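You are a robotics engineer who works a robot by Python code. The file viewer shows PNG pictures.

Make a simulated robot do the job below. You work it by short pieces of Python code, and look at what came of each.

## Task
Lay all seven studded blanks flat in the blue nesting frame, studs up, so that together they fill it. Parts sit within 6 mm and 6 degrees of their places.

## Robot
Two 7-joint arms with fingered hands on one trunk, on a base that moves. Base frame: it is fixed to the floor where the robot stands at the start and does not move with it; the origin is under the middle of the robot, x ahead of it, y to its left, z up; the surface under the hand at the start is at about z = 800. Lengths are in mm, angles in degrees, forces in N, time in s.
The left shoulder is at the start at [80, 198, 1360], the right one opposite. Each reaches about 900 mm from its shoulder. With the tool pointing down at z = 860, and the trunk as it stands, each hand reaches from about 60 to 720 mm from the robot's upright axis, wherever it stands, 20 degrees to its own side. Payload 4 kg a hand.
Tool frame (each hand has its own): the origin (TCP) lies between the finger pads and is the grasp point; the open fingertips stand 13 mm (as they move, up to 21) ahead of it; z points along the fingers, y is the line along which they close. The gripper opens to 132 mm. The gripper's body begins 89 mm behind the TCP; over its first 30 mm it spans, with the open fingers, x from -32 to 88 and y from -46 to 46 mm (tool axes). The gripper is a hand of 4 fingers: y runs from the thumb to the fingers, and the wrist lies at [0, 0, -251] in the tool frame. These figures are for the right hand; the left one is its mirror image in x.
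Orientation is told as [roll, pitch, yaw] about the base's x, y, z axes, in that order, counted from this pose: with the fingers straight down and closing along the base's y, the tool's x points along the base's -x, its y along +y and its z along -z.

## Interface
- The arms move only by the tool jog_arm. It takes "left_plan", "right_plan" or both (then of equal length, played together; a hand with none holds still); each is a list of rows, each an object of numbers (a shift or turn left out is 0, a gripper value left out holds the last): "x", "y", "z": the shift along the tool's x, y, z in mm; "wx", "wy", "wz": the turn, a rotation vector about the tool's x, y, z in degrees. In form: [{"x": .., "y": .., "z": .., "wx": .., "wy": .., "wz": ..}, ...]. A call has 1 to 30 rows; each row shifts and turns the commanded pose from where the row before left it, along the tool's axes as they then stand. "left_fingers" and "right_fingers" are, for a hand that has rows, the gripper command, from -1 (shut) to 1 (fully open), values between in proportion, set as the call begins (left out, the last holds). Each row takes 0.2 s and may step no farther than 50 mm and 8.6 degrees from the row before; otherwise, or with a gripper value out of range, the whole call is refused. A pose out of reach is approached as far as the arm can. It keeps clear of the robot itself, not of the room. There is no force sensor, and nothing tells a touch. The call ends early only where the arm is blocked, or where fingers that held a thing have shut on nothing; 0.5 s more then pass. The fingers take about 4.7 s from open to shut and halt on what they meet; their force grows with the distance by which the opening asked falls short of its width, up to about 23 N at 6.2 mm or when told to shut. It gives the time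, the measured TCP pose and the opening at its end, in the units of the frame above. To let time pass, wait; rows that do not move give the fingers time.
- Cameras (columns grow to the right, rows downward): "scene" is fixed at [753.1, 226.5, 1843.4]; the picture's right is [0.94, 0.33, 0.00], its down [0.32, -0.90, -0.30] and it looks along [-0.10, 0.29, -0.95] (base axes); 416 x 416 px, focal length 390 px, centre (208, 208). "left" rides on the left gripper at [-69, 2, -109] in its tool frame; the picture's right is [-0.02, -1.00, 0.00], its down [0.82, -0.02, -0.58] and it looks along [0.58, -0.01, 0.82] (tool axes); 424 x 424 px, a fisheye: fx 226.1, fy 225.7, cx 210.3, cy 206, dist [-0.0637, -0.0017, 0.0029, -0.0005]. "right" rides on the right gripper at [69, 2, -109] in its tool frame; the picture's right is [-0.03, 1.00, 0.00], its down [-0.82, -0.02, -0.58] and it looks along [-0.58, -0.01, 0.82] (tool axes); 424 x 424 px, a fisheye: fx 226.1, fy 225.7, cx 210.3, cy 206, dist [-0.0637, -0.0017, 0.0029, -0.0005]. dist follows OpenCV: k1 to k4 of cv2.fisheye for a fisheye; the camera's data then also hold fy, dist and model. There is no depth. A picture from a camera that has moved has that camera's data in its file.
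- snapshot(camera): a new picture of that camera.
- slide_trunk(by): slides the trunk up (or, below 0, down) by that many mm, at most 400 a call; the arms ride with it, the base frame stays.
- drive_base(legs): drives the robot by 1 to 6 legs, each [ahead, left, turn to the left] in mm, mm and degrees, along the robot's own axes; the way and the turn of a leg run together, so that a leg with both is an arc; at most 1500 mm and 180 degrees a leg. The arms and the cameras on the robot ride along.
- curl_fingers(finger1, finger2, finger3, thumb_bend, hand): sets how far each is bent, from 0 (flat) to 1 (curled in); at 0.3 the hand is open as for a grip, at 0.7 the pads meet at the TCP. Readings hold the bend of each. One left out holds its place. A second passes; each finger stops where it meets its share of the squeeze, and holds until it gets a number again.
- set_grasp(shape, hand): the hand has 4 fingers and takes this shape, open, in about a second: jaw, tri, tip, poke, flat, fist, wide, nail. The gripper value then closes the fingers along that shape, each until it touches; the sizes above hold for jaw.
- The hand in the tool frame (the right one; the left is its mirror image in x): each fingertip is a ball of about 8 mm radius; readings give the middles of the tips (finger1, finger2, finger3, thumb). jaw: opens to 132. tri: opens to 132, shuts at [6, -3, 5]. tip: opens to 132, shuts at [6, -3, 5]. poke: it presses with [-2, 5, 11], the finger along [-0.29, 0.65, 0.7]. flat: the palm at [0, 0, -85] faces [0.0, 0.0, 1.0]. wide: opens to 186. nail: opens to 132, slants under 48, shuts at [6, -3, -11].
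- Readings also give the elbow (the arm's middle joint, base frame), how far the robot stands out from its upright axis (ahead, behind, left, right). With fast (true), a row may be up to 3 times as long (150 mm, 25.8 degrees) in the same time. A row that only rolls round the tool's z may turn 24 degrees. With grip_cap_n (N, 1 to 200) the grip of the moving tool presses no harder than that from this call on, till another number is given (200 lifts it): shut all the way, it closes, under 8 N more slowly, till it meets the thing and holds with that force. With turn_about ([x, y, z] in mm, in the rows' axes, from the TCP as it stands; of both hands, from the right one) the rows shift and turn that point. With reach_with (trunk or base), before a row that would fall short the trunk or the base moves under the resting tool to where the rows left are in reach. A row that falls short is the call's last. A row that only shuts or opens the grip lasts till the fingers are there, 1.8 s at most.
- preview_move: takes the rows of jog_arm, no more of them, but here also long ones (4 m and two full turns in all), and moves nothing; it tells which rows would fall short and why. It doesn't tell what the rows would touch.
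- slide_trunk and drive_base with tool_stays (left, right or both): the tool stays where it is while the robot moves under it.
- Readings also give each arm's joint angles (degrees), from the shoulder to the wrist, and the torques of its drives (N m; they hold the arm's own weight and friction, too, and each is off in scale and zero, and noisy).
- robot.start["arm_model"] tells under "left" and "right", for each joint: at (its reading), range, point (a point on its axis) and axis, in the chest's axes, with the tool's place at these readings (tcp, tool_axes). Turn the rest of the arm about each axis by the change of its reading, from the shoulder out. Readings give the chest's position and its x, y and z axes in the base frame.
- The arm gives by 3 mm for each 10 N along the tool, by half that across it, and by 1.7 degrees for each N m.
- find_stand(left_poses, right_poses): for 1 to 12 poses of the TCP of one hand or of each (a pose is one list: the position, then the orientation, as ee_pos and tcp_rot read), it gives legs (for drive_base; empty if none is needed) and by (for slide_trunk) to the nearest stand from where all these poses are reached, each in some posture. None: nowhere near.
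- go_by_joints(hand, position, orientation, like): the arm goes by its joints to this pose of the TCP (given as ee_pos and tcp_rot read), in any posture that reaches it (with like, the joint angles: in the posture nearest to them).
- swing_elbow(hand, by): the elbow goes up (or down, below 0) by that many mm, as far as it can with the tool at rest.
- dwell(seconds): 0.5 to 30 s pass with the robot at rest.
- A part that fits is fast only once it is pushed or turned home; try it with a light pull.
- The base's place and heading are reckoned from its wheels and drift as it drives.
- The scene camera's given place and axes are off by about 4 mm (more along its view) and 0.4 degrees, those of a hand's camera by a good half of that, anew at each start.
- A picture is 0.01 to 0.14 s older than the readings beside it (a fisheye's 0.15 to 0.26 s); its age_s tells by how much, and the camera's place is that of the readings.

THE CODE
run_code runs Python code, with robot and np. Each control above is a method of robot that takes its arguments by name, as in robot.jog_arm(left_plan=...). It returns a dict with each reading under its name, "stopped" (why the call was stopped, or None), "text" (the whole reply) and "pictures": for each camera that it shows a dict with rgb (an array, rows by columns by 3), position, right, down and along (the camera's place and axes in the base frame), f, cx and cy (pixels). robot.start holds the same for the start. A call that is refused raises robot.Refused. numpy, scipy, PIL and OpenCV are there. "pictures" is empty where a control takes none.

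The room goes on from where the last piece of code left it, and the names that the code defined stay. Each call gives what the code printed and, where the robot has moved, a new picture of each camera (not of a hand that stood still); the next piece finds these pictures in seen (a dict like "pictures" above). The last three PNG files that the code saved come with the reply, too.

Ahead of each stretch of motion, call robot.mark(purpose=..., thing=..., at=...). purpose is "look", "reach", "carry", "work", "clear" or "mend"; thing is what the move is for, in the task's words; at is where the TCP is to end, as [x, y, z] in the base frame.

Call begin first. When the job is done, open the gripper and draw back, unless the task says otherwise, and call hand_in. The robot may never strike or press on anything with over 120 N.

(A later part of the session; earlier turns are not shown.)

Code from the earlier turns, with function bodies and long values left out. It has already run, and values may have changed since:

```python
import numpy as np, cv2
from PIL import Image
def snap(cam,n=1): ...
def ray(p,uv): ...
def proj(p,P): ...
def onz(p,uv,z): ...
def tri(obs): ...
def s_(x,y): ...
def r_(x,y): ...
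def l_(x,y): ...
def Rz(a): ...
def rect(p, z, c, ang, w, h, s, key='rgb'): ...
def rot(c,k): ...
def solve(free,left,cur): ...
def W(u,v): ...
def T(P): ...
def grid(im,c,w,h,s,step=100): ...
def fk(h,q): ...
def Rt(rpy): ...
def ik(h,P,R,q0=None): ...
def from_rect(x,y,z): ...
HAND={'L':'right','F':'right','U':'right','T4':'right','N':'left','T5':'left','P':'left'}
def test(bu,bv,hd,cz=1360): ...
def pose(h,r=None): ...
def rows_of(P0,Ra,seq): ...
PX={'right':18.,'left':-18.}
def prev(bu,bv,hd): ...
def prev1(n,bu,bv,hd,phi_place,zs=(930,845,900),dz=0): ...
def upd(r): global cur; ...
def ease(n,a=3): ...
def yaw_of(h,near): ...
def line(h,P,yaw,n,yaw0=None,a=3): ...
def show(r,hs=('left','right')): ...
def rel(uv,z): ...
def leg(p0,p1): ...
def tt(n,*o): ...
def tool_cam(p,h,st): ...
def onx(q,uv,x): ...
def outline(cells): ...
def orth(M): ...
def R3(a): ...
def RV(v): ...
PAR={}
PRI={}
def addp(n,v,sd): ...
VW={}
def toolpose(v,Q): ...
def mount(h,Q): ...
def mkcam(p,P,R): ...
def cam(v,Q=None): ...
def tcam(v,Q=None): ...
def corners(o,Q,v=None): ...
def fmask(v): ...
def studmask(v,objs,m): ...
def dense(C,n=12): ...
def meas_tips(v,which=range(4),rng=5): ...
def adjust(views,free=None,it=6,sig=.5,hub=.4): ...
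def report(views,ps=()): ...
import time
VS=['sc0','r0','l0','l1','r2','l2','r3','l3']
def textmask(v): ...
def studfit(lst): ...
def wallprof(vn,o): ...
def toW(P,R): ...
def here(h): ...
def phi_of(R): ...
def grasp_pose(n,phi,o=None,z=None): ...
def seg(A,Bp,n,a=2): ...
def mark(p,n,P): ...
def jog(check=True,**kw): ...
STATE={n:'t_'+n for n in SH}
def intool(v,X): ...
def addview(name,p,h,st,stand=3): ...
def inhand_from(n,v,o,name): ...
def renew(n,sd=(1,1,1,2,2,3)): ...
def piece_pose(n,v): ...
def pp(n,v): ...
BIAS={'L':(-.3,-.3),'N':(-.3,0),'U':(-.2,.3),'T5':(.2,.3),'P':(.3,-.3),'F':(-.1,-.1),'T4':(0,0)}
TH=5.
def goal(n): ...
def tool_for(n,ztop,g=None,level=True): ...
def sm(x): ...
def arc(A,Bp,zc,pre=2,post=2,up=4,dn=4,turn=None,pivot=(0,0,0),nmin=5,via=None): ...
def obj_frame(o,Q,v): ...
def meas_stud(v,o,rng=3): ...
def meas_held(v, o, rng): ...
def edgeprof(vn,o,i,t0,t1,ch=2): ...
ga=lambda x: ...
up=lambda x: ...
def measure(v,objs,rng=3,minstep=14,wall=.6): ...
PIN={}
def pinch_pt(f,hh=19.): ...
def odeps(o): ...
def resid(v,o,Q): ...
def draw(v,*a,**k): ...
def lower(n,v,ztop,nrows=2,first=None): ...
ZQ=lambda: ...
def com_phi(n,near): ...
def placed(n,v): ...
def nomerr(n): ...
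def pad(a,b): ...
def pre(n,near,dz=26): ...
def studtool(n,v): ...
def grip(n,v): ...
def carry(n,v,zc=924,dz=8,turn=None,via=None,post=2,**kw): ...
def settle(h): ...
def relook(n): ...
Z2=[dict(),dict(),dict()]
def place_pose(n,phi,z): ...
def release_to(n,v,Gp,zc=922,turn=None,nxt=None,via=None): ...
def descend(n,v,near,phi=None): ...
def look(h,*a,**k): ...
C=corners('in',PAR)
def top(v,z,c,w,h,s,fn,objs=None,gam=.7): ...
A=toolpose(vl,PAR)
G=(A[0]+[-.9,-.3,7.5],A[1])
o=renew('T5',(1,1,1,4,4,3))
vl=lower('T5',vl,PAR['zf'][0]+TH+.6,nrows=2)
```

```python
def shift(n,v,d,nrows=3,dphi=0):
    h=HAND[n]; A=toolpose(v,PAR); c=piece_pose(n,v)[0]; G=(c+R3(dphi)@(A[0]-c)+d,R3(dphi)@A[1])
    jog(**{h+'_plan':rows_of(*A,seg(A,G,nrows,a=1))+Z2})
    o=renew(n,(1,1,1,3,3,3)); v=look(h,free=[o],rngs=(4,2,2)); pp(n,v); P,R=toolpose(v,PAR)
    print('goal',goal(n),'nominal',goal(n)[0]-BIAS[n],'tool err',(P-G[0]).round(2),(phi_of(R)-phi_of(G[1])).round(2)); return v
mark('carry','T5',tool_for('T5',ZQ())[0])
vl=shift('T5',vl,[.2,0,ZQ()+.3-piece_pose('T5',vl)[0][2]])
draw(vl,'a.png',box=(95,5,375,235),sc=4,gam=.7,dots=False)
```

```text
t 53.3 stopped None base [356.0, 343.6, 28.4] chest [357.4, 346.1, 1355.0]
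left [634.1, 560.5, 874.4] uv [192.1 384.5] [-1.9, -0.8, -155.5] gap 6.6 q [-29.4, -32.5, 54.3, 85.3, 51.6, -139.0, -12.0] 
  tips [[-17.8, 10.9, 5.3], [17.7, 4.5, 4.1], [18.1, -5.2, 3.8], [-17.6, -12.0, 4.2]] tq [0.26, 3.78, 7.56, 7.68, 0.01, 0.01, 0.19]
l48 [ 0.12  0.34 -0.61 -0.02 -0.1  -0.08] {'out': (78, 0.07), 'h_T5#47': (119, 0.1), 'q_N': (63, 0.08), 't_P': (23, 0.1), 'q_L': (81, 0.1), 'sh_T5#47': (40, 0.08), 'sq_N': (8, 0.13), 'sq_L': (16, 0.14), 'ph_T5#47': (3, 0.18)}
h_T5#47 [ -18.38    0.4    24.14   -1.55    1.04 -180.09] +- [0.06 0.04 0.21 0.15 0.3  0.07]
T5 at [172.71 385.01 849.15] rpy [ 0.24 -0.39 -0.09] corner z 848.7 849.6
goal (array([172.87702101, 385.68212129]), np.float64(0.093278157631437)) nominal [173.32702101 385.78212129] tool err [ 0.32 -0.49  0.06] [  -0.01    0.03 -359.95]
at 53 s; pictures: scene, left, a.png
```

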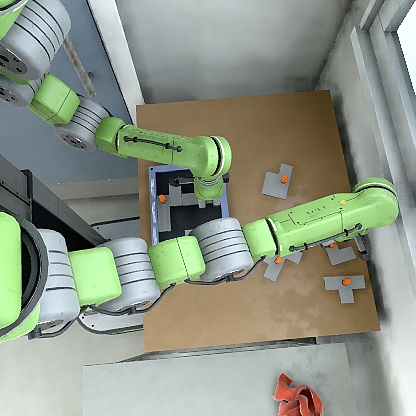

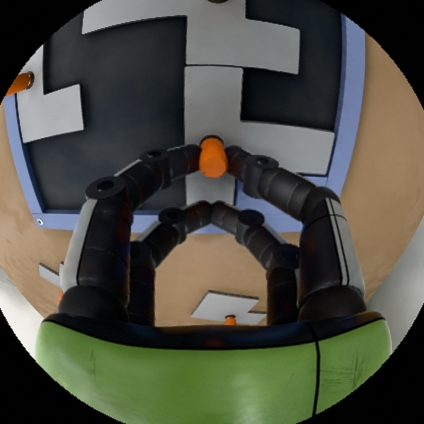

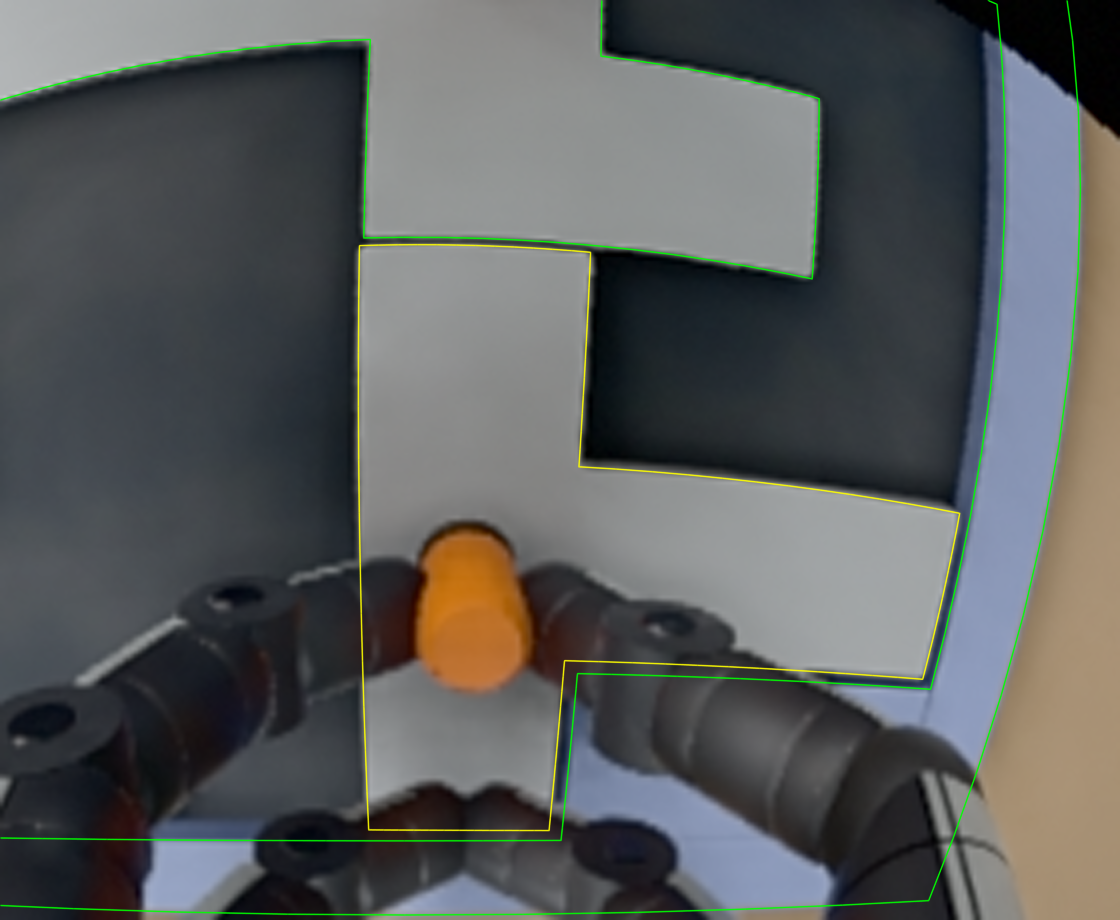

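```python
vl=shift('T5',vl,[1.2,1.3,-.4],nrows=1,dphi=.1)
```

```text
t 54.2 stopped None base [356.0, 343.6, 28.4] chest [357.4, 346.1, 1355.0]
left [635.4, 562.7, 874.8] uv [194.2 386. ] [-1.9, -0.8, -155.5] gap 6.6 q [-28.9, -32.3, 54.2, 85.2, 51.6, -138.9, -12.4] 
  tips [[-17.8, 10.9, 5.3], [17.7, 4.5, 4.1], [18.1, -5.2, 3.8], [-17.6, -12.0, 4.2]] tq [0.18, 3.84, 7.56, 7.64, -0.13, 0.0, 0.16]
l50 [-0.13 -0.31 -1.18 -0.08 -0.12 -0.13] {'out': (75, 0.09), 'h_T5#49': (120, 0.14), 'q_N': (61, 0.13), 't_P': (23, 0.05), 'q_L': (78, 0.09), 'sh_T5#49': (39, 0.1), 'sq_L': (14, 0.09), 'ph_T5#49': (3, 0.15)}
h_T5#49 [ -18.56    0.45   24.31   -1.83    0.46 -180.14] +- [0.06 0.04 0.21 0.15 0.32 0.08]
T5 at [174.15 386.58 848.74] rpy [-0.06  0.2  -0.13] corner z 848.6 848.9
goal (array([172.87702101, 385.68212129]), np.float64(0.093278157631437)) nominal [173.32702101 385.78212129] tool err [0.42 0.3  0.16] [ 0.03 -0.   -0.11]
at 54 s; pictures: scene
```

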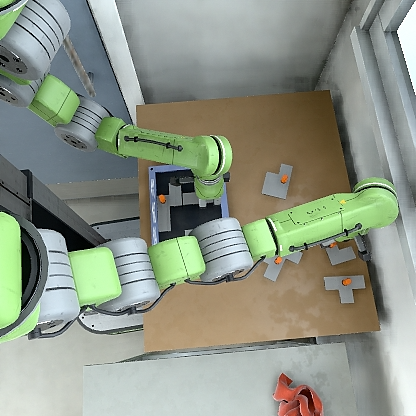

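```python
release_to('T5',vl,(np.array([235,618,935.]),Rt([0,0,-170])),zc=930)
HAND['P']='right'
vl=look('left',free=['q_T5']); print(nomerr('T5'))
vr=look('right'); print(studtool('U',vr))
draw(vl,'a.png',sc=2)
```

```text
t 59.1 stopped None base [356.0, 343.6, 28.4] chest [357.8, 346.2, 1361.7]
left [575.9, 789.9, 938.1] uv [233.9 617.4] [-0.3, -0.1, -145.3] gap 32.1 q [14.8, -30.7, 66.5, 77.6, 61.0, -149.4, -37.5] 
  tips [[-17.8, 23.7, 6.4], [18.5, 23.4, 5.2], [18.1, -23.2, 5.2], [-18.4, -23.9, 4.9]] tq [0.36, 4.29, 7.89, 6.69, 0.14, 0.02, 0.16]
l51 [-0.39  1.15  1.56 -0.07  0.13  0.02] {'in': (36, 0.37), 'out': (24, 0.3), 'q_T5': (39, 0.13), 't_P': (27, 0.09), 't_U': (16, 0.1), 'sq_T5': (7, 0.09)}
q_T5 [173.26 385.44  -0.04] +- [0.3  0.46 0.3 ]
[-0.07 -0.34 -0.13]
r52 [ 1.79 -1.04 -0.85  0.11 -0.02  0.04] {'in': (29, 0.1), 'q_T5': (6, 0.14), 'q_N': (20, 0.25), 't_P': (22, 0.09), 't_F': (78, 0.07), 't_U': (152, 0.13), 't_T4': (38, 0.11), 'q_L': (12, 0.09), 'st_P': (28, 0.11), 'st_F': (42, 0.09), 'st_U': (44, 0.12), 'st_T4': (24, 0.12)}
[16.76  0.88 31.06]
at 59 s; pictures: scene, left, a.png
```

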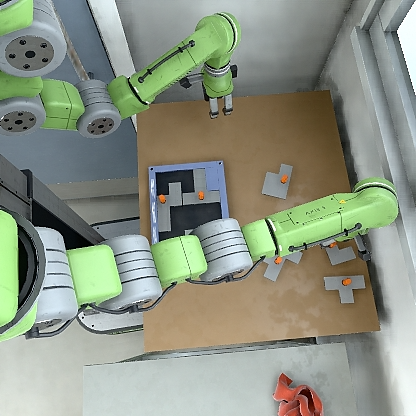

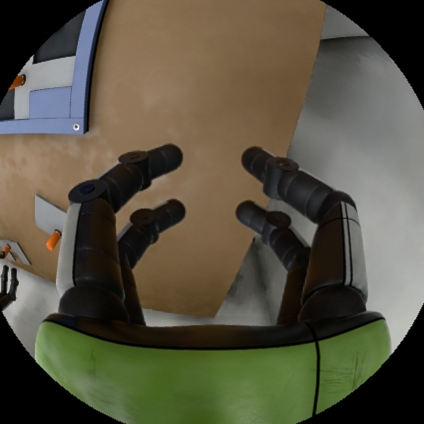

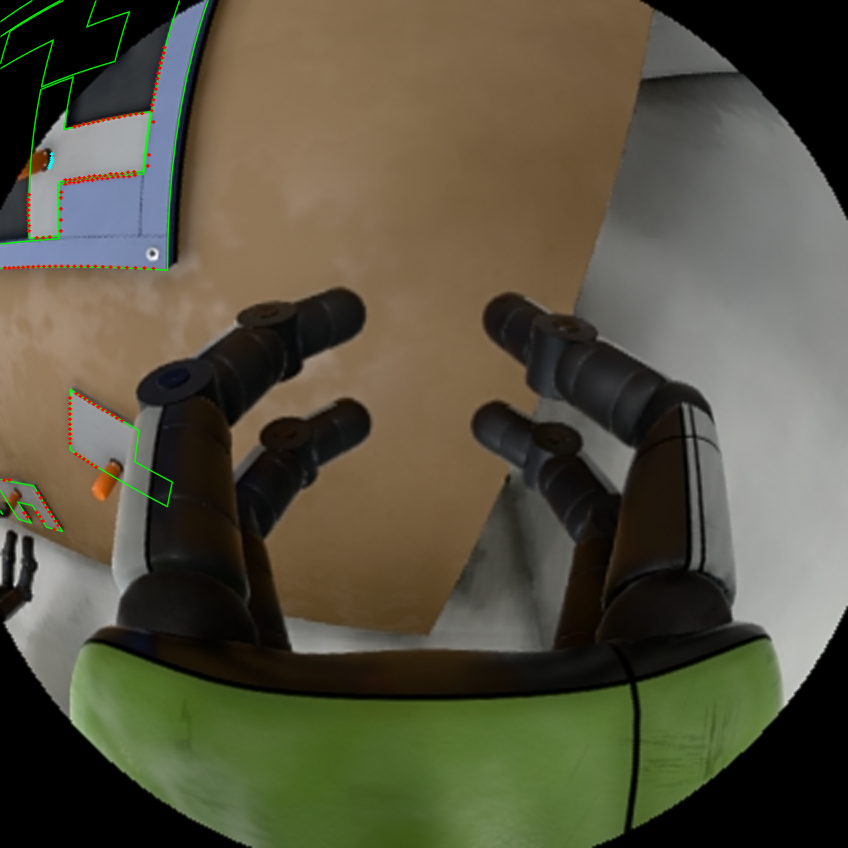

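```python
_measure4=measure
def inside(C,X): 
    c=C[:,:2].astype(np.float32); return np.array([cv2.pointPolygonTest(c,(float(x[0]),float(x[1])),False)>=0 for x in X])
def measure(v,objs,rng=3,minstep=14,wall=.6):
    _measure4(v,objs,rng,minstep,wall); qs=[o for o in objs if o[0] in 'qf']
    for o in ['in']+qs:
        if o not in v['obs']: continue
        I,Tt,M,nn=v['obs'][o]; C=corners(o,PAR,v); D=C[(I+1)%len(C)]-C[I]; X=C[I]+D*Tt[:,None]; D/=np.linalg.norm(D,axis=1)[:,None]
        Y=X+np.c_[D[:,1],-D[:,0],0*Tt]*(-5 if o=='in' else 5)
        k=inside(corners('in',PAR),Y)
        for o2 in qs:
            if o2!=o: k&=~inside(corners(o2,PAR),Y)
        if k.sum()>3: v['obs'][o]=(I[k],Tt[k],M[k],nn[k])
        else: del v['obs'][o]
PAR['q_T5']=PRI['q_T5'][0].copy()
for k in range(2):
    for n in VS:
        if 'objs' in VW[n] and any(o[0]=='q' for o in VW[n]['objs']): measure(VW[n],VW[n]['objs'],rng=2)
    adjust(VS,it=4)
report(['l51'],['c','g','m','mb','zp','zf','dq','frame','mt_left','mt_right']); print({n:nomerr(n) for n in ('L','N','T5')})
vr=descend('U',vr,103)
```

```text
l51 [ 0.32 -0.07  0.18 -0.05  0.    0.  ] {'in': (13, 0.06), 'out': (25, 0.09), 'q_T5': (21, 0.07), 't_P': (27, 0.05), 't_U': (16, 0.11), 'sq_T5': (8, 0.08)}
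c [34.06] +- [0.04]
g [-0.61] +- [0.02]
m [0.62] +- [0.08]
mb [0.73] +- [0.14]
zp [842.36] +- [0.26]
zf [850.31] +- [0.25]
dq [6.33] +- [0.13]
frame [139.27 351.76   0.09] +- [0.26 0.26 0.05]
mt_left [ 2.79  0.57  1.05 -0.01 -0.01  0.12] +- [0.16 0.16 0.17 0.05 0.06 0.06]
mt_right [ 1.08  1.64 -1.22 -0.21 -0.45  0.3 ] +- [0.18 0.17 0.21 0.05 0.07 0.06]
{'L': array([ 0.63, -0.15, -0.05]), 'N': array([-0.46,  0.13, -0.23]), 'T5': array([ 1.25,  0.14, -0.01])}
t 60.4 stopped None base [356.0, 343.6, 28.4] chest [357.7, 346.0, 1361.7]
right [969.2, 558.8, 869.7] uv [496.6 244.5] [0.1, 0.3, 126.7] gap 32.4 q [-9.4, 38.9, 16.0, 34.1, 145.2, 107.9, -33.3] 
  tips [[18.3, 24.4, 5.2], [-18.4, 23.9, 4.5], [-17.6, -24.7, 4.8], [19.4, -24.4, 4.9]] tq [0.11, 17.53, 12.53, 8.23, 0.02, -0.18, 0.23]
r53 [ 1.66 -0.81 -1.2   0.58 -0.1  -0.01] {'in': (30, 0.07), 'q_T5': (5, 0.31), 'q_N': (9, 0.13), 't_P': (10, 0.2), 't_F': (83, 0.08), 't_U': (145, 0.16), 't_T4': (28, 0.1), 'st_P': (12, 0.16), 'st_F': (46, 0.09), 'st_U': (52, 0.1), 'st_T4': (14, 0.05)}
stud in tool [16.97  1.27  5.45]
at 60 s; pictures: scene, right
```

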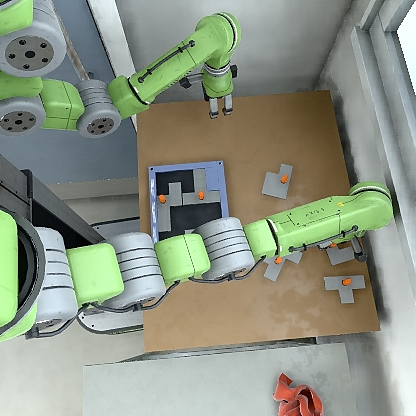

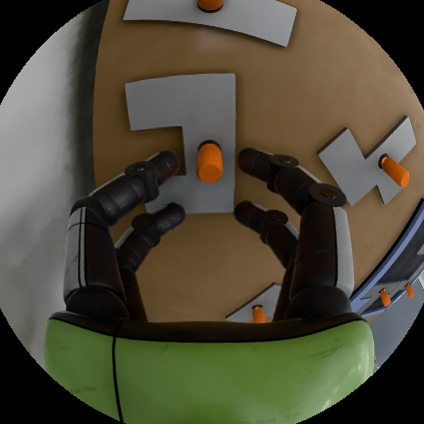

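```python
def centre(n,v):
    h=HAND[n]; e=studtool(n,v)[:2]-[PX[h],0]
    jog(check=False,**{h+'_plan':[dict(x=float(e[0]),y=float(e[1]))]+Z2,h+'_fingers':-.68})
    v=look(h); print('stud in tool',studtool(n,v)); return v
def ok(n,v): e=studtool(n,v)-[PX[HAND[n]],0,5]; return abs(e[0])<.9 and abs(e[1])<1.5 and abs(e[2])<3
def grip(n,v):
    h=HAND[n]; mark('reach',n,toolpose(v,PAR)[0])
    jog(check=False,**{h+'_plan':[dict() for _ in range(5)],h+'_fingers':-1})
    inhand_from(n,v,STATE[n],'h_'+n); PRI['h_'+n][1][3:5]=.7
    v=look(h,free=['h_'+n]); pp(n,v); PIN[n]=pinch_pt(PAR['h_'+n]); print('pinch',PIN[n].round(2)); return v
PRI['v_r53']=(np.zeros(6),np.array([2,2,2,.6,.6,.6]))
vr=centre('U',vr)
if ok('U',vr): vr=grip('U',vr)
draw(vr,'a.png',box=(75,25,335,255),sc=4,gam=.7)
```

```text
t 61.7 stopped None base [356.0, 343.6, 28.4] chest [357.8, 346.2, 1361.7]
right [967.4, 558.2, 868.1] uv [494.7 244.7] [0.1, 0.3, 126.7] gap 19.4 q [-9.5, 38.3, 16.3, 34.5, 145.1, 108.2, -33.2] 
  tips [[18.9, 19.6, 5.8], [-18.5, 17.1, 5.4], [-18.0, -18.2, 4.9], [19.7, -19.7, 6.3]] tq [0.09, 18.13, 12.55, 8.36, 0.06, -0.13, 0.12]
r54 [ 0.97 -0.75 -0.89  0.14  0.01  0.04] {'in': (30, 0.05), 'q_T5': (5, 0.42), 'q_N': (10, 0.11), 't_P': (8, 0.08), 't_F': (83, 0.09), 't_U': (116, 0.22), 't_T4': (26, 0.5), 'st_P': (10, 0.08), 'st_F': (45, 0.22), 'st_U': (51, 0.19), 'st_T4': (12, 0.14)}
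stud in tool [17.9  -0.62  4.47]
t 64.4 stopped None base [356.0, 343.6, 28.4] chest [358.1, 346.3, 1361.7]
right [966.4, 558.5, 868.0] uv [493.9 245.4] [0.2, 0.2, 126.7] gap 7.9 q [-9.5, 37.8, 16.7, 34.8, 145.0, 108.5, -33.4] 
  tips [[18.1, 12.3, 4.6], [-17.6, 4.9, 4.2], [-18.6, -5.5, 4.3], [19.2, -12.9, 5.0]] tq [-0.1, 18.42, 14.25, 9.41, 0.13, 0.06, 0.08]
r55 [ 2.3  -0.54 -1.45  0.09 -0.09  0.02] {'in': (30, 0.06), 'q_T5': (5, 0.29), 'q_N': (9, 0.08), 't_P': (6, 0.05), 't_F': (84, 0.07), 'h_U': (148, 0.14), 't_T4': (27, 0.09), 'st_F': (45, 0.09), 'sh_U': (38, 0.14), 'st_T4': (12, 0.06)}
h_U [ 18.07  -0.61  24.78   0.25   0.09 -89.54] +- [0.05 0.05 0.21 0.22 0.26 0.09]
U at [500.89 226.73 841.98] rpy [-0.29 -0.15 12.75] corner z 841.7 842.4
pinch [18.04 -0.52  5.78]
at 64 s; pictures: scene, right, a.png
```

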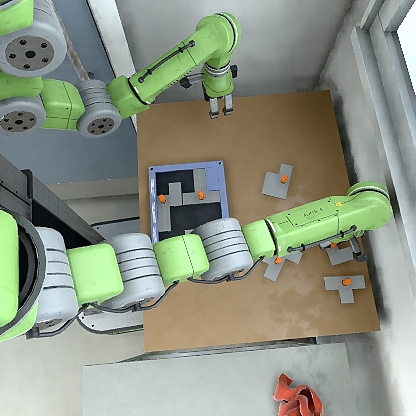

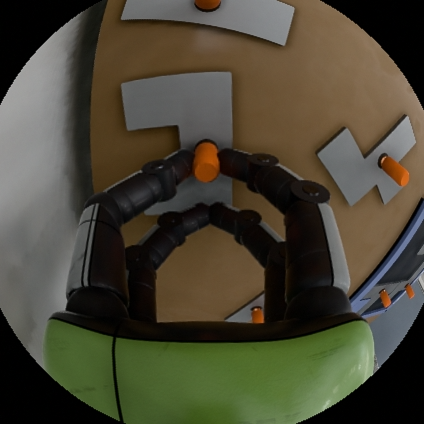

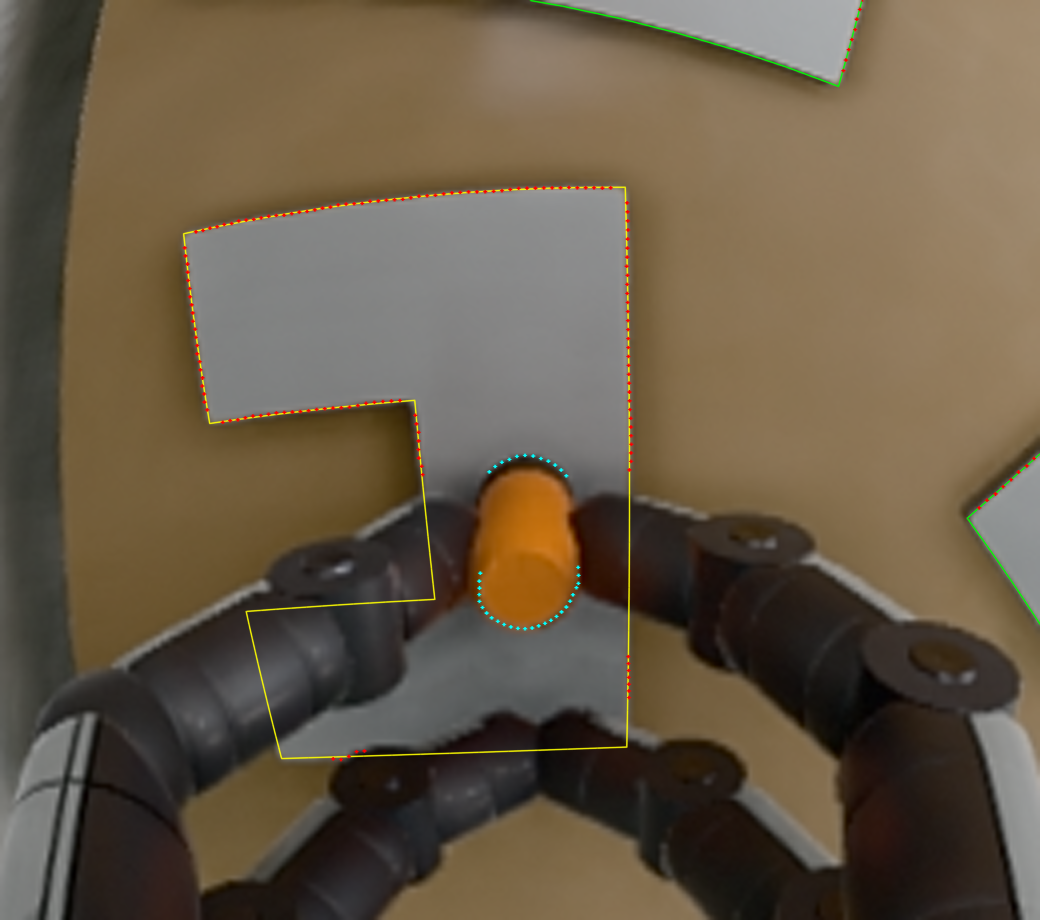

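```python
VS.remove('r54')
BIAS['U']=(-.2,.1)
vr=carry('U',vr,zc=926)
adjust(VS,it=4); pp('U',vr); print(goal('U'),{n:nomerr(n) for n in ('L','N','T5')}); report([vr['name']],['c','g','m','zf','frame'])
draw(vr,'a.png',gam=.7)
```

```text
19 [122.9 454.5 888.1] [ 0.   0.  -0.4]
t 69.5 stopped None base [356.0, 343.6, 28.4] chest [356.6, 347.0, 1361.1]
right [540.3, 595.8, 890.0] uv [121.3 455.4] [0.1, -0.2, 24.3] gap 7.7 q [-58.6, 0.8, 18.6, 95.3, 116.1, 152.2, 89.1] 
  tips [[18.2, 11.0, 5.6], [-17.6, 4.9, 4.2], [-18.6, -5.5, 4.3], [19.0, -12.0, 4.4]] tq [-0.24, 11.0, 11.74, 8.82, 0.35, -0.08, 0.29]
r57 [-0.37  0.98  1.26  0.11 -0.09  0.  ] {'in': (9, 0.06), 'out': (106, 0.13), 'q_N': (42, 0.08), 't_P': (15, 0.12), 'h_U#56': (139, 0.12), 'q_L': (37, 0.09), 'sq_N': (47, 0.08), 'sh_U#56': (38, 0.11), 'sq_L': (28, 0.09), 'ph_U#56': (3, 0.07)}
h_U#56 [ 18.6    0.15  24.81  -2.45   0.61 -90.25] +- [0.05 0.05 0.2  0.21 0.29 0.1 ]
U at [102.2  457.06 866.27] rpy [ -0.36   2.6  -90.4 ] corner z 863.7 867.3
goal (array([104.85233415, 453.99505957]), np.float64(270.0867114519994)) pinch [18.4  -0.66  5.83]
U at [102.21 456.99 866.25] rpy [ -0.34   2.59 -90.41] corner z 863.7 867.3
(array([104.83821954, 453.97505983]), np.float64(270.0813086752345)) {'L': array([ 0.61, -0.11, -0.05]), 'N': array([-0.48,  0.14, -0.25]), 'T5': array([ 1.21, -0.05,  0.05])}
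r57 [-0.36  0.92  1.16  0.08 -0.11 -0.01] {'in': (9, 0.07), 'out': (106, 0.12), 'q_N': (42, 0.09), 't_P': (15, 0.12), 'h_U#56': (139, 0.12), 'q_L': (37, 0.09), 'sq_N': (47, 0.06), 'sh_U#56': (38, 0.1), 'sq_L': (28, 0.09), 'ph_U#56': (3, 0.06)}
c [34.06] +- [0.04]
g [-0.63] +- [0.02]
m [0.55] +- [0.07]
zf [850.42] +- [0.24]
frame [139.24 351.76   0.08] +- [0.25 0.25 0.05]
at 70 s; pictures: scene, right, a.png
```

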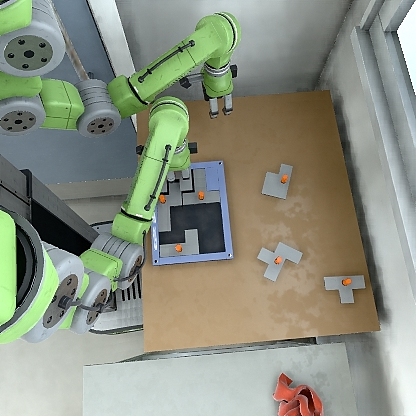

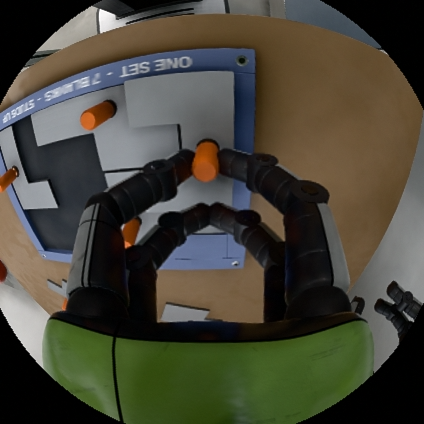

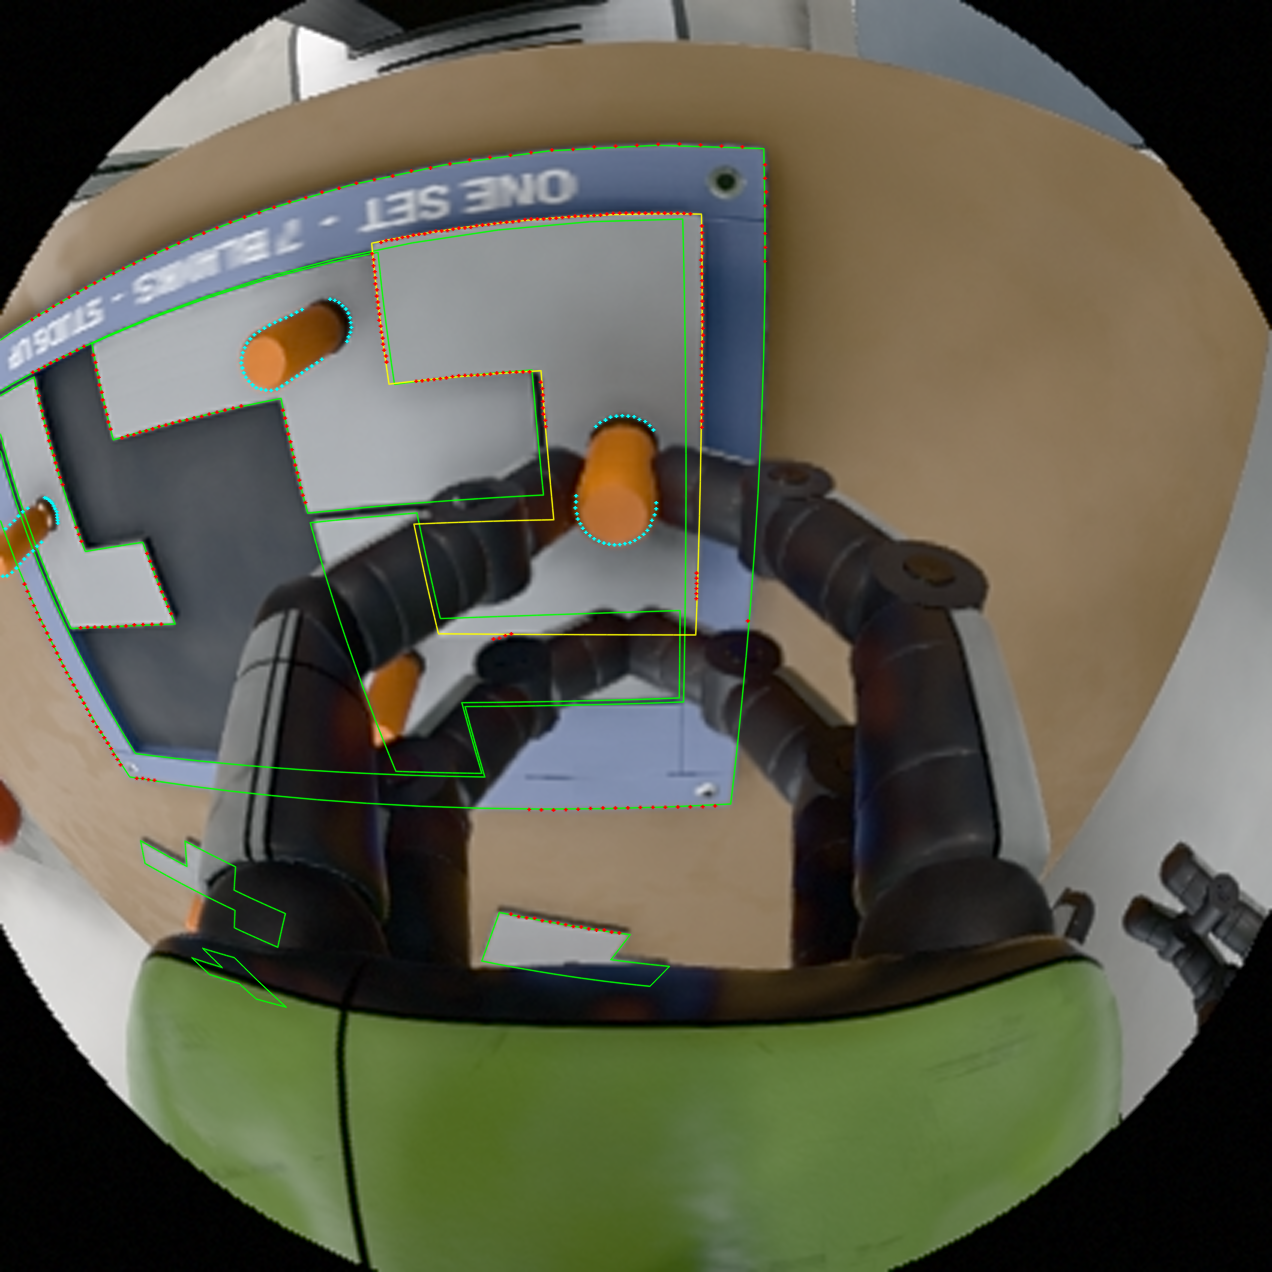

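```python
def clear(n,v):
    C=corners(STATE[n],PAR,v); P,R=piece_pose(n,v); X=dense(C-R[:,2]*TH,20); out={}
    sd=lambda Cc,X:np.array([cv2.pointPolygonTest(Cc[:,:2].astype(np.float32),(float(x[0]),float(x[1])),True) for x in X])
    out['rim']=sd(corners('in',PAR),X).min().round(2)
    for k,o in STATE.items():
        if o[0]=='q': out[k]=min((-sd(corners(o,PAR),X)).min(),(-sd(C-R[:,2]*TH,corners(o,PAR))).min()).round(2)
    print('clearance',{k:float(x) for k,x in out.items() if x<6})
BIAS['U']=(-.15,.05)
vr=lower('U',vr,PAR['zf'][0]+TH+1.5,nrows=3); clear('U',vr)
```

```text
t 70.8 stopped None base [356.0, 343.6, 28.4] chest [356.6, 347.0, 1361.1]
right [543.2, 594.1, 881.2] uv [123.2 452.6] [-2.6, -0.1, 24.6] gap 7.7 q [-58.8, 2.0, 18.5, 92.1, 114.2, 153.0, 87.7] 
  tips [[18.2, 11.0, 5.6], [-17.6, 4.9, 4.2], [-18.6, -5.5, 4.3], [19.0, -12.0, 4.4]] tq [-0.04, 10.19, 11.14, 9.21, 0.12, -0.06, 0.16]
r59 [-1.04  0.94  0.24  0.02  0.08  0.08] {'in': (9, 0.05), 'out': (122, 0.11), 'q_N': (43, 0.07), 't_P': (8, 0.15), 'h_U#58': (128, 0.15), 'q_L': (38, 0.07), 'sq_N': (51, 0.07), 'sh_U#58': (37, 0.08), 'sq_L': (26, 0.08), 'ph_U#58': (3, 0.06)}
h_U#58 [ 18.55   0.22  24.73  -2.59   0.59 -90.25] +- [0.05 0.06 0.21 0.22 0.31 0.11]
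U at [104.32 453.1  856.  ] rpy [ -0.49  -0.02 -89.93] corner z 855.6 856.5
goal (array([104.88829045, 453.92513084]), np.float64(270.0813086752345)) tool err [-0.4  -0.82 -1.12] [-0.16  0.5  -0.01]
clearance {'rim': 0.42, 'T5': 0.55, 'N': 0.28}
at 71 s; pictures: scene, right
```

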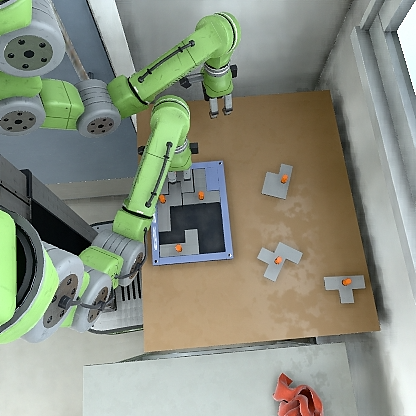

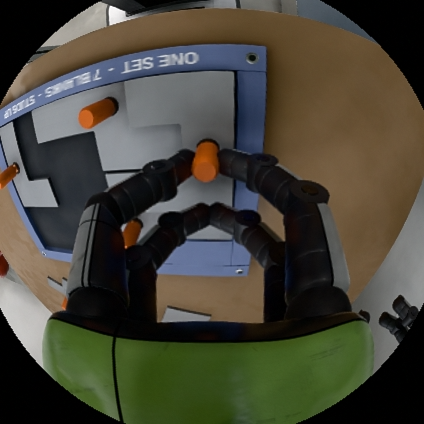

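```python
vr=shift('U',vr,[.45,.65,-1.3],nrows=1); clear('U',vr)
```

```text
t 71.7 stopped None base [356.0, 343.6, 28.4] chest [356.6, 347.1, 1361.1]
right [542.6, 594.9, 879.5] uv [123.  453.6] [-2.6, -0.1, 24.6] gap 7.7 q [-58.9, 2.3, 17.9, 92.1, 114.8, 152.3, 88.4] 
  tips [[18.2, 11.0, 5.6], [-17.6, 4.9, 4.2], [-18.6, -5.5, 4.3], [19.0, -12.0, 4.4]] tq [-0.58, 9.58, 10.92, 9.42, 0.21, -0.01, 0.14]
r61 [-0.7   1.31  0.32  0.05  0.03  0.08] {'in': (9, 0.06), 'out': (123, 0.13), 'q_N': (42, 0.09), 't_P': (6, 0.12), 'h_U#60': (133, 0.19), 'q_L': (38, 0.1), 'sq_N': (51, 0.06), 'sh_U#60': (37, 0.11), 'sq_L': (26, 0.07), 'ph_U#60': (3, 0.18)}
h_U#60 [ 18.53   0.21  24.99  -2.59   0.71 -90.26] +- [0.05 0.06 0.2  0.22 0.28 0.1 ]
U at [104.15 453.94 854.02] rpy [ -0.61  -0.01 -89.98] corner z 853.5 854.6
goal (array([104.88829045, 453.92513084]), np.float64(270.0813086752345)) nominal [105.03829045 453.87513084] tool err [-0.65  0.19 -0.43] [ 0.   -0.01 -0.04]
clearance {'rim': 0.2, 'T5': 1.34, 'N': 0.57}
at 72 s; pictures: scene
```

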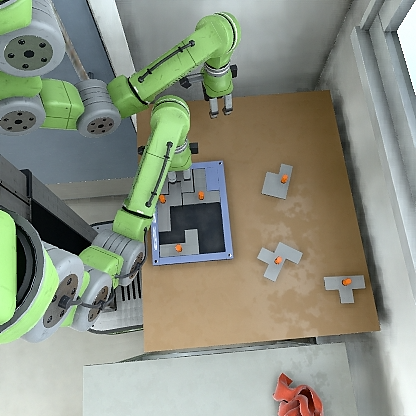

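```python
vr=shift('U',vr,[.5,0,ZQ()+.1-piece_pose('U',vr)[0][2]],nrows=2); clear('U',vr)
draw(vr,'a.png',box=(25,25,305,255),sc=4,gam=.7,dots=False)
```

```text
t 72.8 stopped None base [356.0, 343.6, 28.4] chest [356.6, 347.1, 1361.1]
right [543.7, 595.7, 875.2] uv [124.3 453.9] [-2.6, -0.1, 24.6] gap 7.7 q [-58.8, 2.7, 16.7, 92.2, 116.3, 150.5, 89.8] 
  tips [[18.2, 11.0, 5.6], [-17.6, 4.9, 4.2], [-18.6, -5.5, 4.3], [19.0, -12.0, 4.4]] tq [-0.03, 10.63, 11.66, 8.97, 0.26, 0.01, 0.16]
r63 [-0.88  0.27 -0.81 -0.   -0.01  0.12] {'in': (9, 0.11), 'out': (122, 0.12), 'q_N': (41, 0.1), 'h_U#62': (143, 0.14), 'q_L': (39, 0.11), 'sq_N': (53, 0.05), 'sh_U#62': (37, 0.12), 'sq_L': (22, 0.12), 'ph_U#62': (3, 0.17)}
h_U#62 [ 18.41   0.24  25.04  -2.8    0.39 -90.2 ] +- [0.05 0.05 0.21 0.21 0.31 0.1 ]
U at [104.76 453.68 848.95] rpy [ -0.28   0.23 -89.87] corner z 848.5 849.3
goal (array([104.88829045, 453.92513084]), np.float64(270.0813086752345)) nominal [105.03829045 453.87513084] tool err [-0.01 -0.27  0.15] [ 0.02 -0.    0.05]
clearance {'rim': 0.87, 'T5': 1.21, 'N': 0.83}
at 73 s; pictures: scene, right, a.png
```

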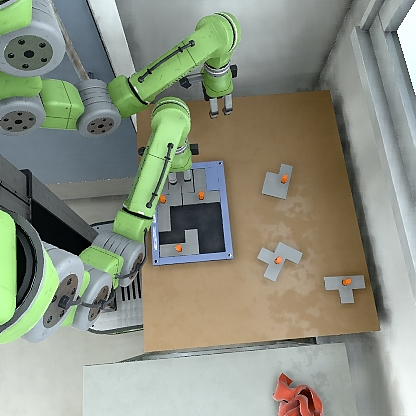

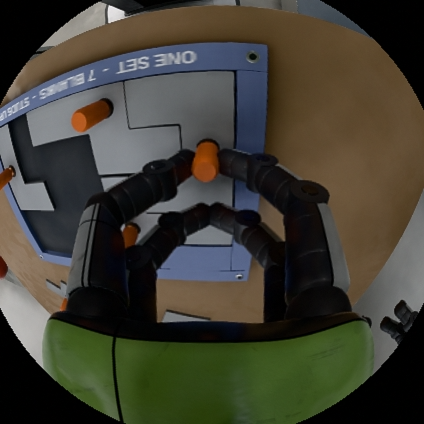

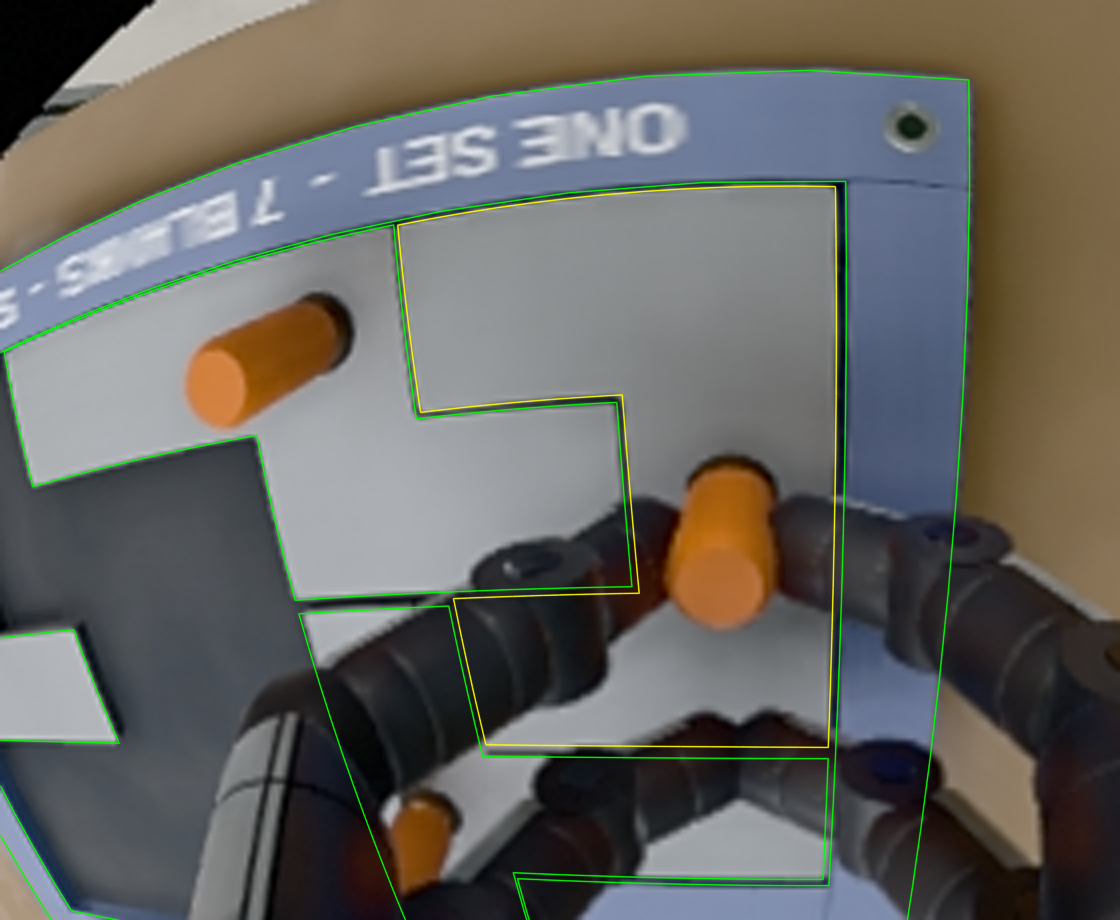

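```python
release_to('U',vr,pre('P',97),nxt='P')
vr=look('right'); print(studtool('P',vr))
draw(vr,'a.png',sc=2)
```

```text
t 78.4 stopped None base [356.0, 343.6, 28.4] chest [356.8, 348.1, 1360.8]
right [804.8, 692.0, 896.5] uv [401.9 433.7] [-0.3, 0.2, 120.7] gap 31.0 q [-30.9, 33.9, 19.2, 43.3, 139.9, 118.3, -11.4] 
  tips [[18.0, 24.6, 4.5], [-17.6, 22.3, 5.3], [-17.9, -23.3, 5.0], [18.1, -24.5, 4.9]] tq [0.21, 17.04, 13.24, 9.5, 0.15, -0.06, 0.18]
r64 [ 0.75  0.33 -0.66  0.13  0.08  0.08] {'in': (13, 0.12), 'out': (25, 0.13), 'q_T5': (9, 0.38), 't_P': (112, 0.08), 'sq_T5': (15, 0.3), 'st_P': (42, 0.06)}
[17.18  1.31 32.64]
at 78 s; pictures: scene, right, a.png
```

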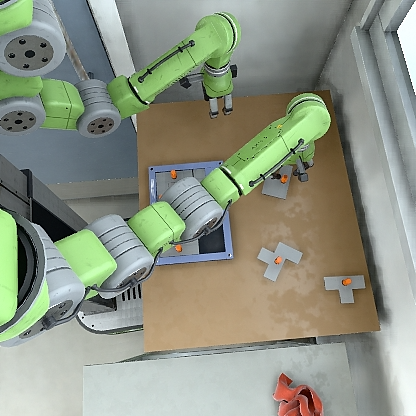

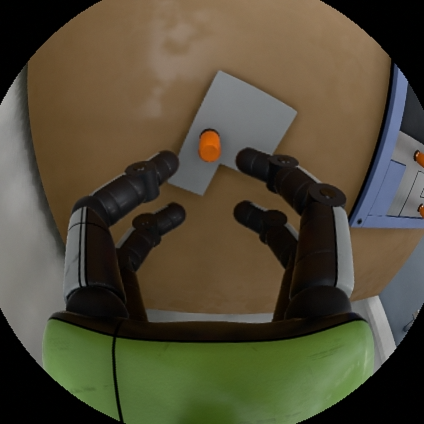

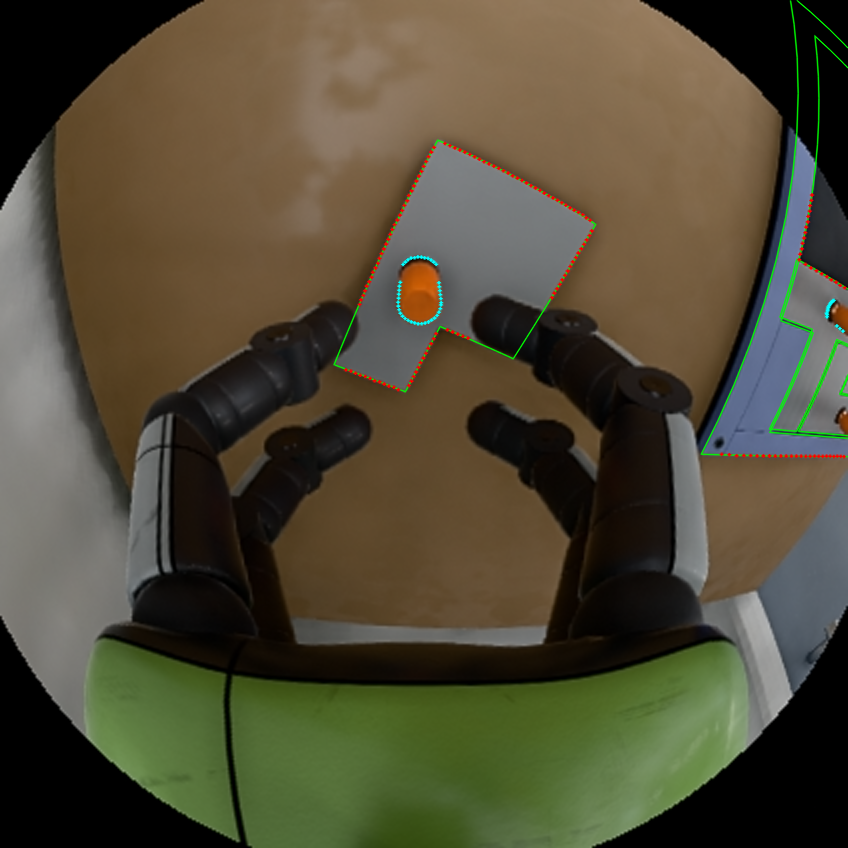

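```python
def settle(h):
    p0=None;same=0
    for i in range(16):
        p=robot.snapshot(camera=h)['pictures'][h]; k=np.r_[p['position'],p['along']]
        same=same+1 if p0 is not None and np.array_equal(k,p0) else 0
        if same>=2: break
        p0=k; time.sleep(.2)
    return i
def descend(n,v,near,phi=None):
    h=HAND[n]; A=toolpose(v,PAR); G=grasp_pose(n,com_phi(n,near) if phi is None else phi)
    mark('reach',n,G[0]); jog(**{h+'_plan':rows_of(*A,seg(A,G,3))+Z2})
    v=look(h); print('stud in tool',studtool(n,v)); return v
def grip(n,v):
    h=HAND[n]; mark('reach',n,toolpose(v,PAR)[0])
    jog(check=False,**{h+'_plan':[dict() for _ in range(7)],h+'_fingers':-1})
    inhand_from(n,v,STATE[n],'h_'+n); PRI['h_'+n][1][3:5]=.7
    v=look(h,free=['h_'+n]); pp(n,v); PIN[n]=pinch_pt(PAR['h_'+n]); print('pinch',PIN[n].round(2)); return v
vr=descend('P',vr,97)
if not ok('P',vr): vr=centre('P',vr)
if ok('P',vr): vr=grip('P',vr)
```

```text
t 79.7 stopped None base [356.0, 343.6, 28.4] chest [356.8, 348.2, 1360.8]
right [803.7, 691.4, 868.0] uv [400.6 433.6] [-0.2, 0.2, 120.7] gap 31.0 q [-31.0, 35.7, 14.7, 41.5, 143.3, 111.9, -7.8] 
  tips [[18.0, 24.6, 4.5], [-17.6, 22.3, 5.3], [-17.9, -23.3, 5.0], [18.1, -24.5, 4.9]] tq [-0.28, 16.85, 13.1, 8.62, 0.13, -0.12, 0.19]
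r65 [ 2.43 -0.33 -0.34  0.06 -0.01 -0.03] {'in': (6, 0.13), 'out': (21, 0.08), 't_P': (84, 0.08), 'st_P': (52, 0.11)}
stud in tool [16.74  0.85  4.89]
t 81.0 stopped None base [356.0, 343.6, 28.4] chest [355.3, 347.8, 1364.1]
right [802.6, 691.7, 868.7] uv [399.7 434.4] [-0.2, 0.2, 120.7] gap 20.7 q [-31.1, 34.7, 18.1, 37.8, 144.3, 109.9, -6.7] 
  tips [[18.0, 19.6, 4.9], [-17.9, 18.1, 6.0], [-17.8, -17.9, 5.3], [17.8, -19.0, 4.3]] tq [-0.9, 17.14, 12.75, 8.64, 0.17, -0.08, 0.13]
r66 [ 1.57 -0.89 -0.89  0.17 -0.07  0.04] {'in': (6, 0.23), 'out': (21, 0.07), 't_P': (105, 0.09), 'st_P': (52, 0.12)}
stud in tool [17.32 -0.19  4.85]
t 83.3 stopped None base [356.0, 343.6, 28.4] chest [355.4, 347.8, 1364.1]
right [803.0, 692.6, 867.5] uv [400.5 435. ] [-0.2, 0.2, 120.7] gap 4.5 q [-31.1, 34.9, 17.8, 37.7, 144.5, 109.6, -6.6] 
  tips [[17.4, 11.6, 4.4], [-18.2, 4.9, 4.5], [-18.5, -5.0, 3.7], [17.9, -11.0, 5.5]] tq [-0.61, 17.43, 13.26, 8.56, 0.17, -0.01, 0.19]
r67 [ 1.   -0.28 -1.19  0.02 -0.09  0.03] {'in': (5, 0.2), 'out': (20, 0.09), 'h_P': (83, 0.07), 'sh_P': (39, 0.13)}
h_P [  17.64    0.91   23.73   -0.21    0.15 -117.71] +- [0.08 0.09 0.22 0.18 0.23 0.12]
P at [402.69 417.13 842.22] rpy [ -0.25  -0.19 -21.3 ] corner z 841.9 842.5
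pinch [17.59  0.84  4.73]
at 83 s; pictures: scene, right
```

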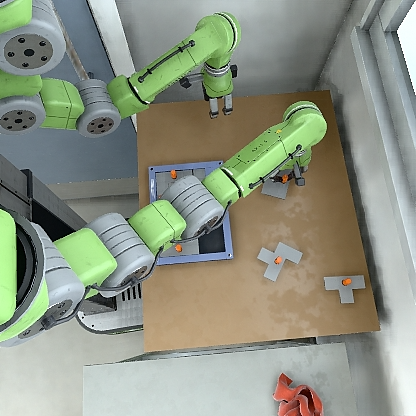

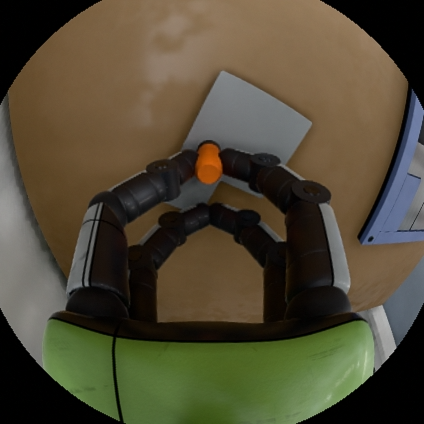

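```python
BIAS['P']=(.25,0.1)
vr=carry('P',vr,zc=910,post=1)
adjust(VS,it=4); pp('P',vr); print(goal('P'),{n:nomerr(n) for n in ('L','N','T5','U')}); report([vr['name']],['c','g','m','zf','frame'])
draw(vr,'a.png',gam=.7)
```

```text
11 [200.3 299.9 887.2] [  0.    0.  117.8]
t 86.4 stopped None base [356.0, 343.6, 28.4] chest [355.2, 346.4, 1364.4]
right [676.0, 485.1, 888.8] uv [199.1 298.5] [0.1, -0.2, 142.1] gap 4.6 q [-31.7, -32.8, 58.4, 81.1, 129.1, 136.0, -43.0] 
  tips [[17.4, 11.6, 4.4], [-18.2, 4.9, 4.5], [-18.5, -5.0, 3.7], [18.5, -10.8, 5.6]] tq [-0.31, 5.04, 12.7, 9.19, 0.15, -0.1, 0.23]
r69 [ 1.42 -0.66  0.36 -0.01 -0.06  0.01] {'out': (110, 0.08), 'q_T5': (13, 0.43), 'h_P#68': (80, 0.09), 't_F': (22, 0.07), 'q_L': (17, 0.16), 'sq_T5': (36, 0.1), 'sh_P#68': (38, 0.13), 'sq_U': (25, 0.17), 'sq_L': (46, 0.11), 'ph_P#68': (3, 0.08)}
h_P#68 [  17.51    0.4    23.93    1.77   -0.05 -119.1 ] +- [0.08 0.09 0.21 0.18 0.24 0.12]
P at [207.8  282.67 864.86] rpy [ 0.99 -1.33 -1.36] corner z 862.8 866.1
goal (array([207.69572847, 283.84423385]), np.float64(0.0813086752344935)) pinch [17.52  0.99  4.94]
P at [207.66 282.75 865.08] rpy [ 1.03 -1.32 -1.37] corner z 863.0 866.4
(array([207.6072491 , 283.85634109]), np.float64(0.08302778922485003)) {'L': array([ 0.6 , -0.09, -0.04]), 'N': array([-0.47,  0.12, -0.24]), 'T5': array([ 1.05,  0.54, -0.09]), 'U': array([ 0.35, -0.43,  0.05])}
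r69 [ 1.26 -0.54  0.57 -0.02 -0.08 -0.01] {'out': (110, 0.08), 'q_T5': (13, 0.11), 'h_P#68': (80, 0.09), 't_F': (22, 0.06), 'q_L': (17, 0.06), 'sq_T5': (36, 0.08), 'sh_P#68': (38, 0.13), 'sq_U': (25, 0.04), 'sq_L': (46, 0.08), 'ph_P#68': (3, 0.07)}
c [34.04] +- [0.03]
g [-0.65] +- [0.02]
m [0.49] +- [0.07]
zf [850.63] +- [0.22]
frame [139.18 351.74   0.08] +- [0.22 0.22 0.05]
at 86 s; pictures: scene, right, a.png
```

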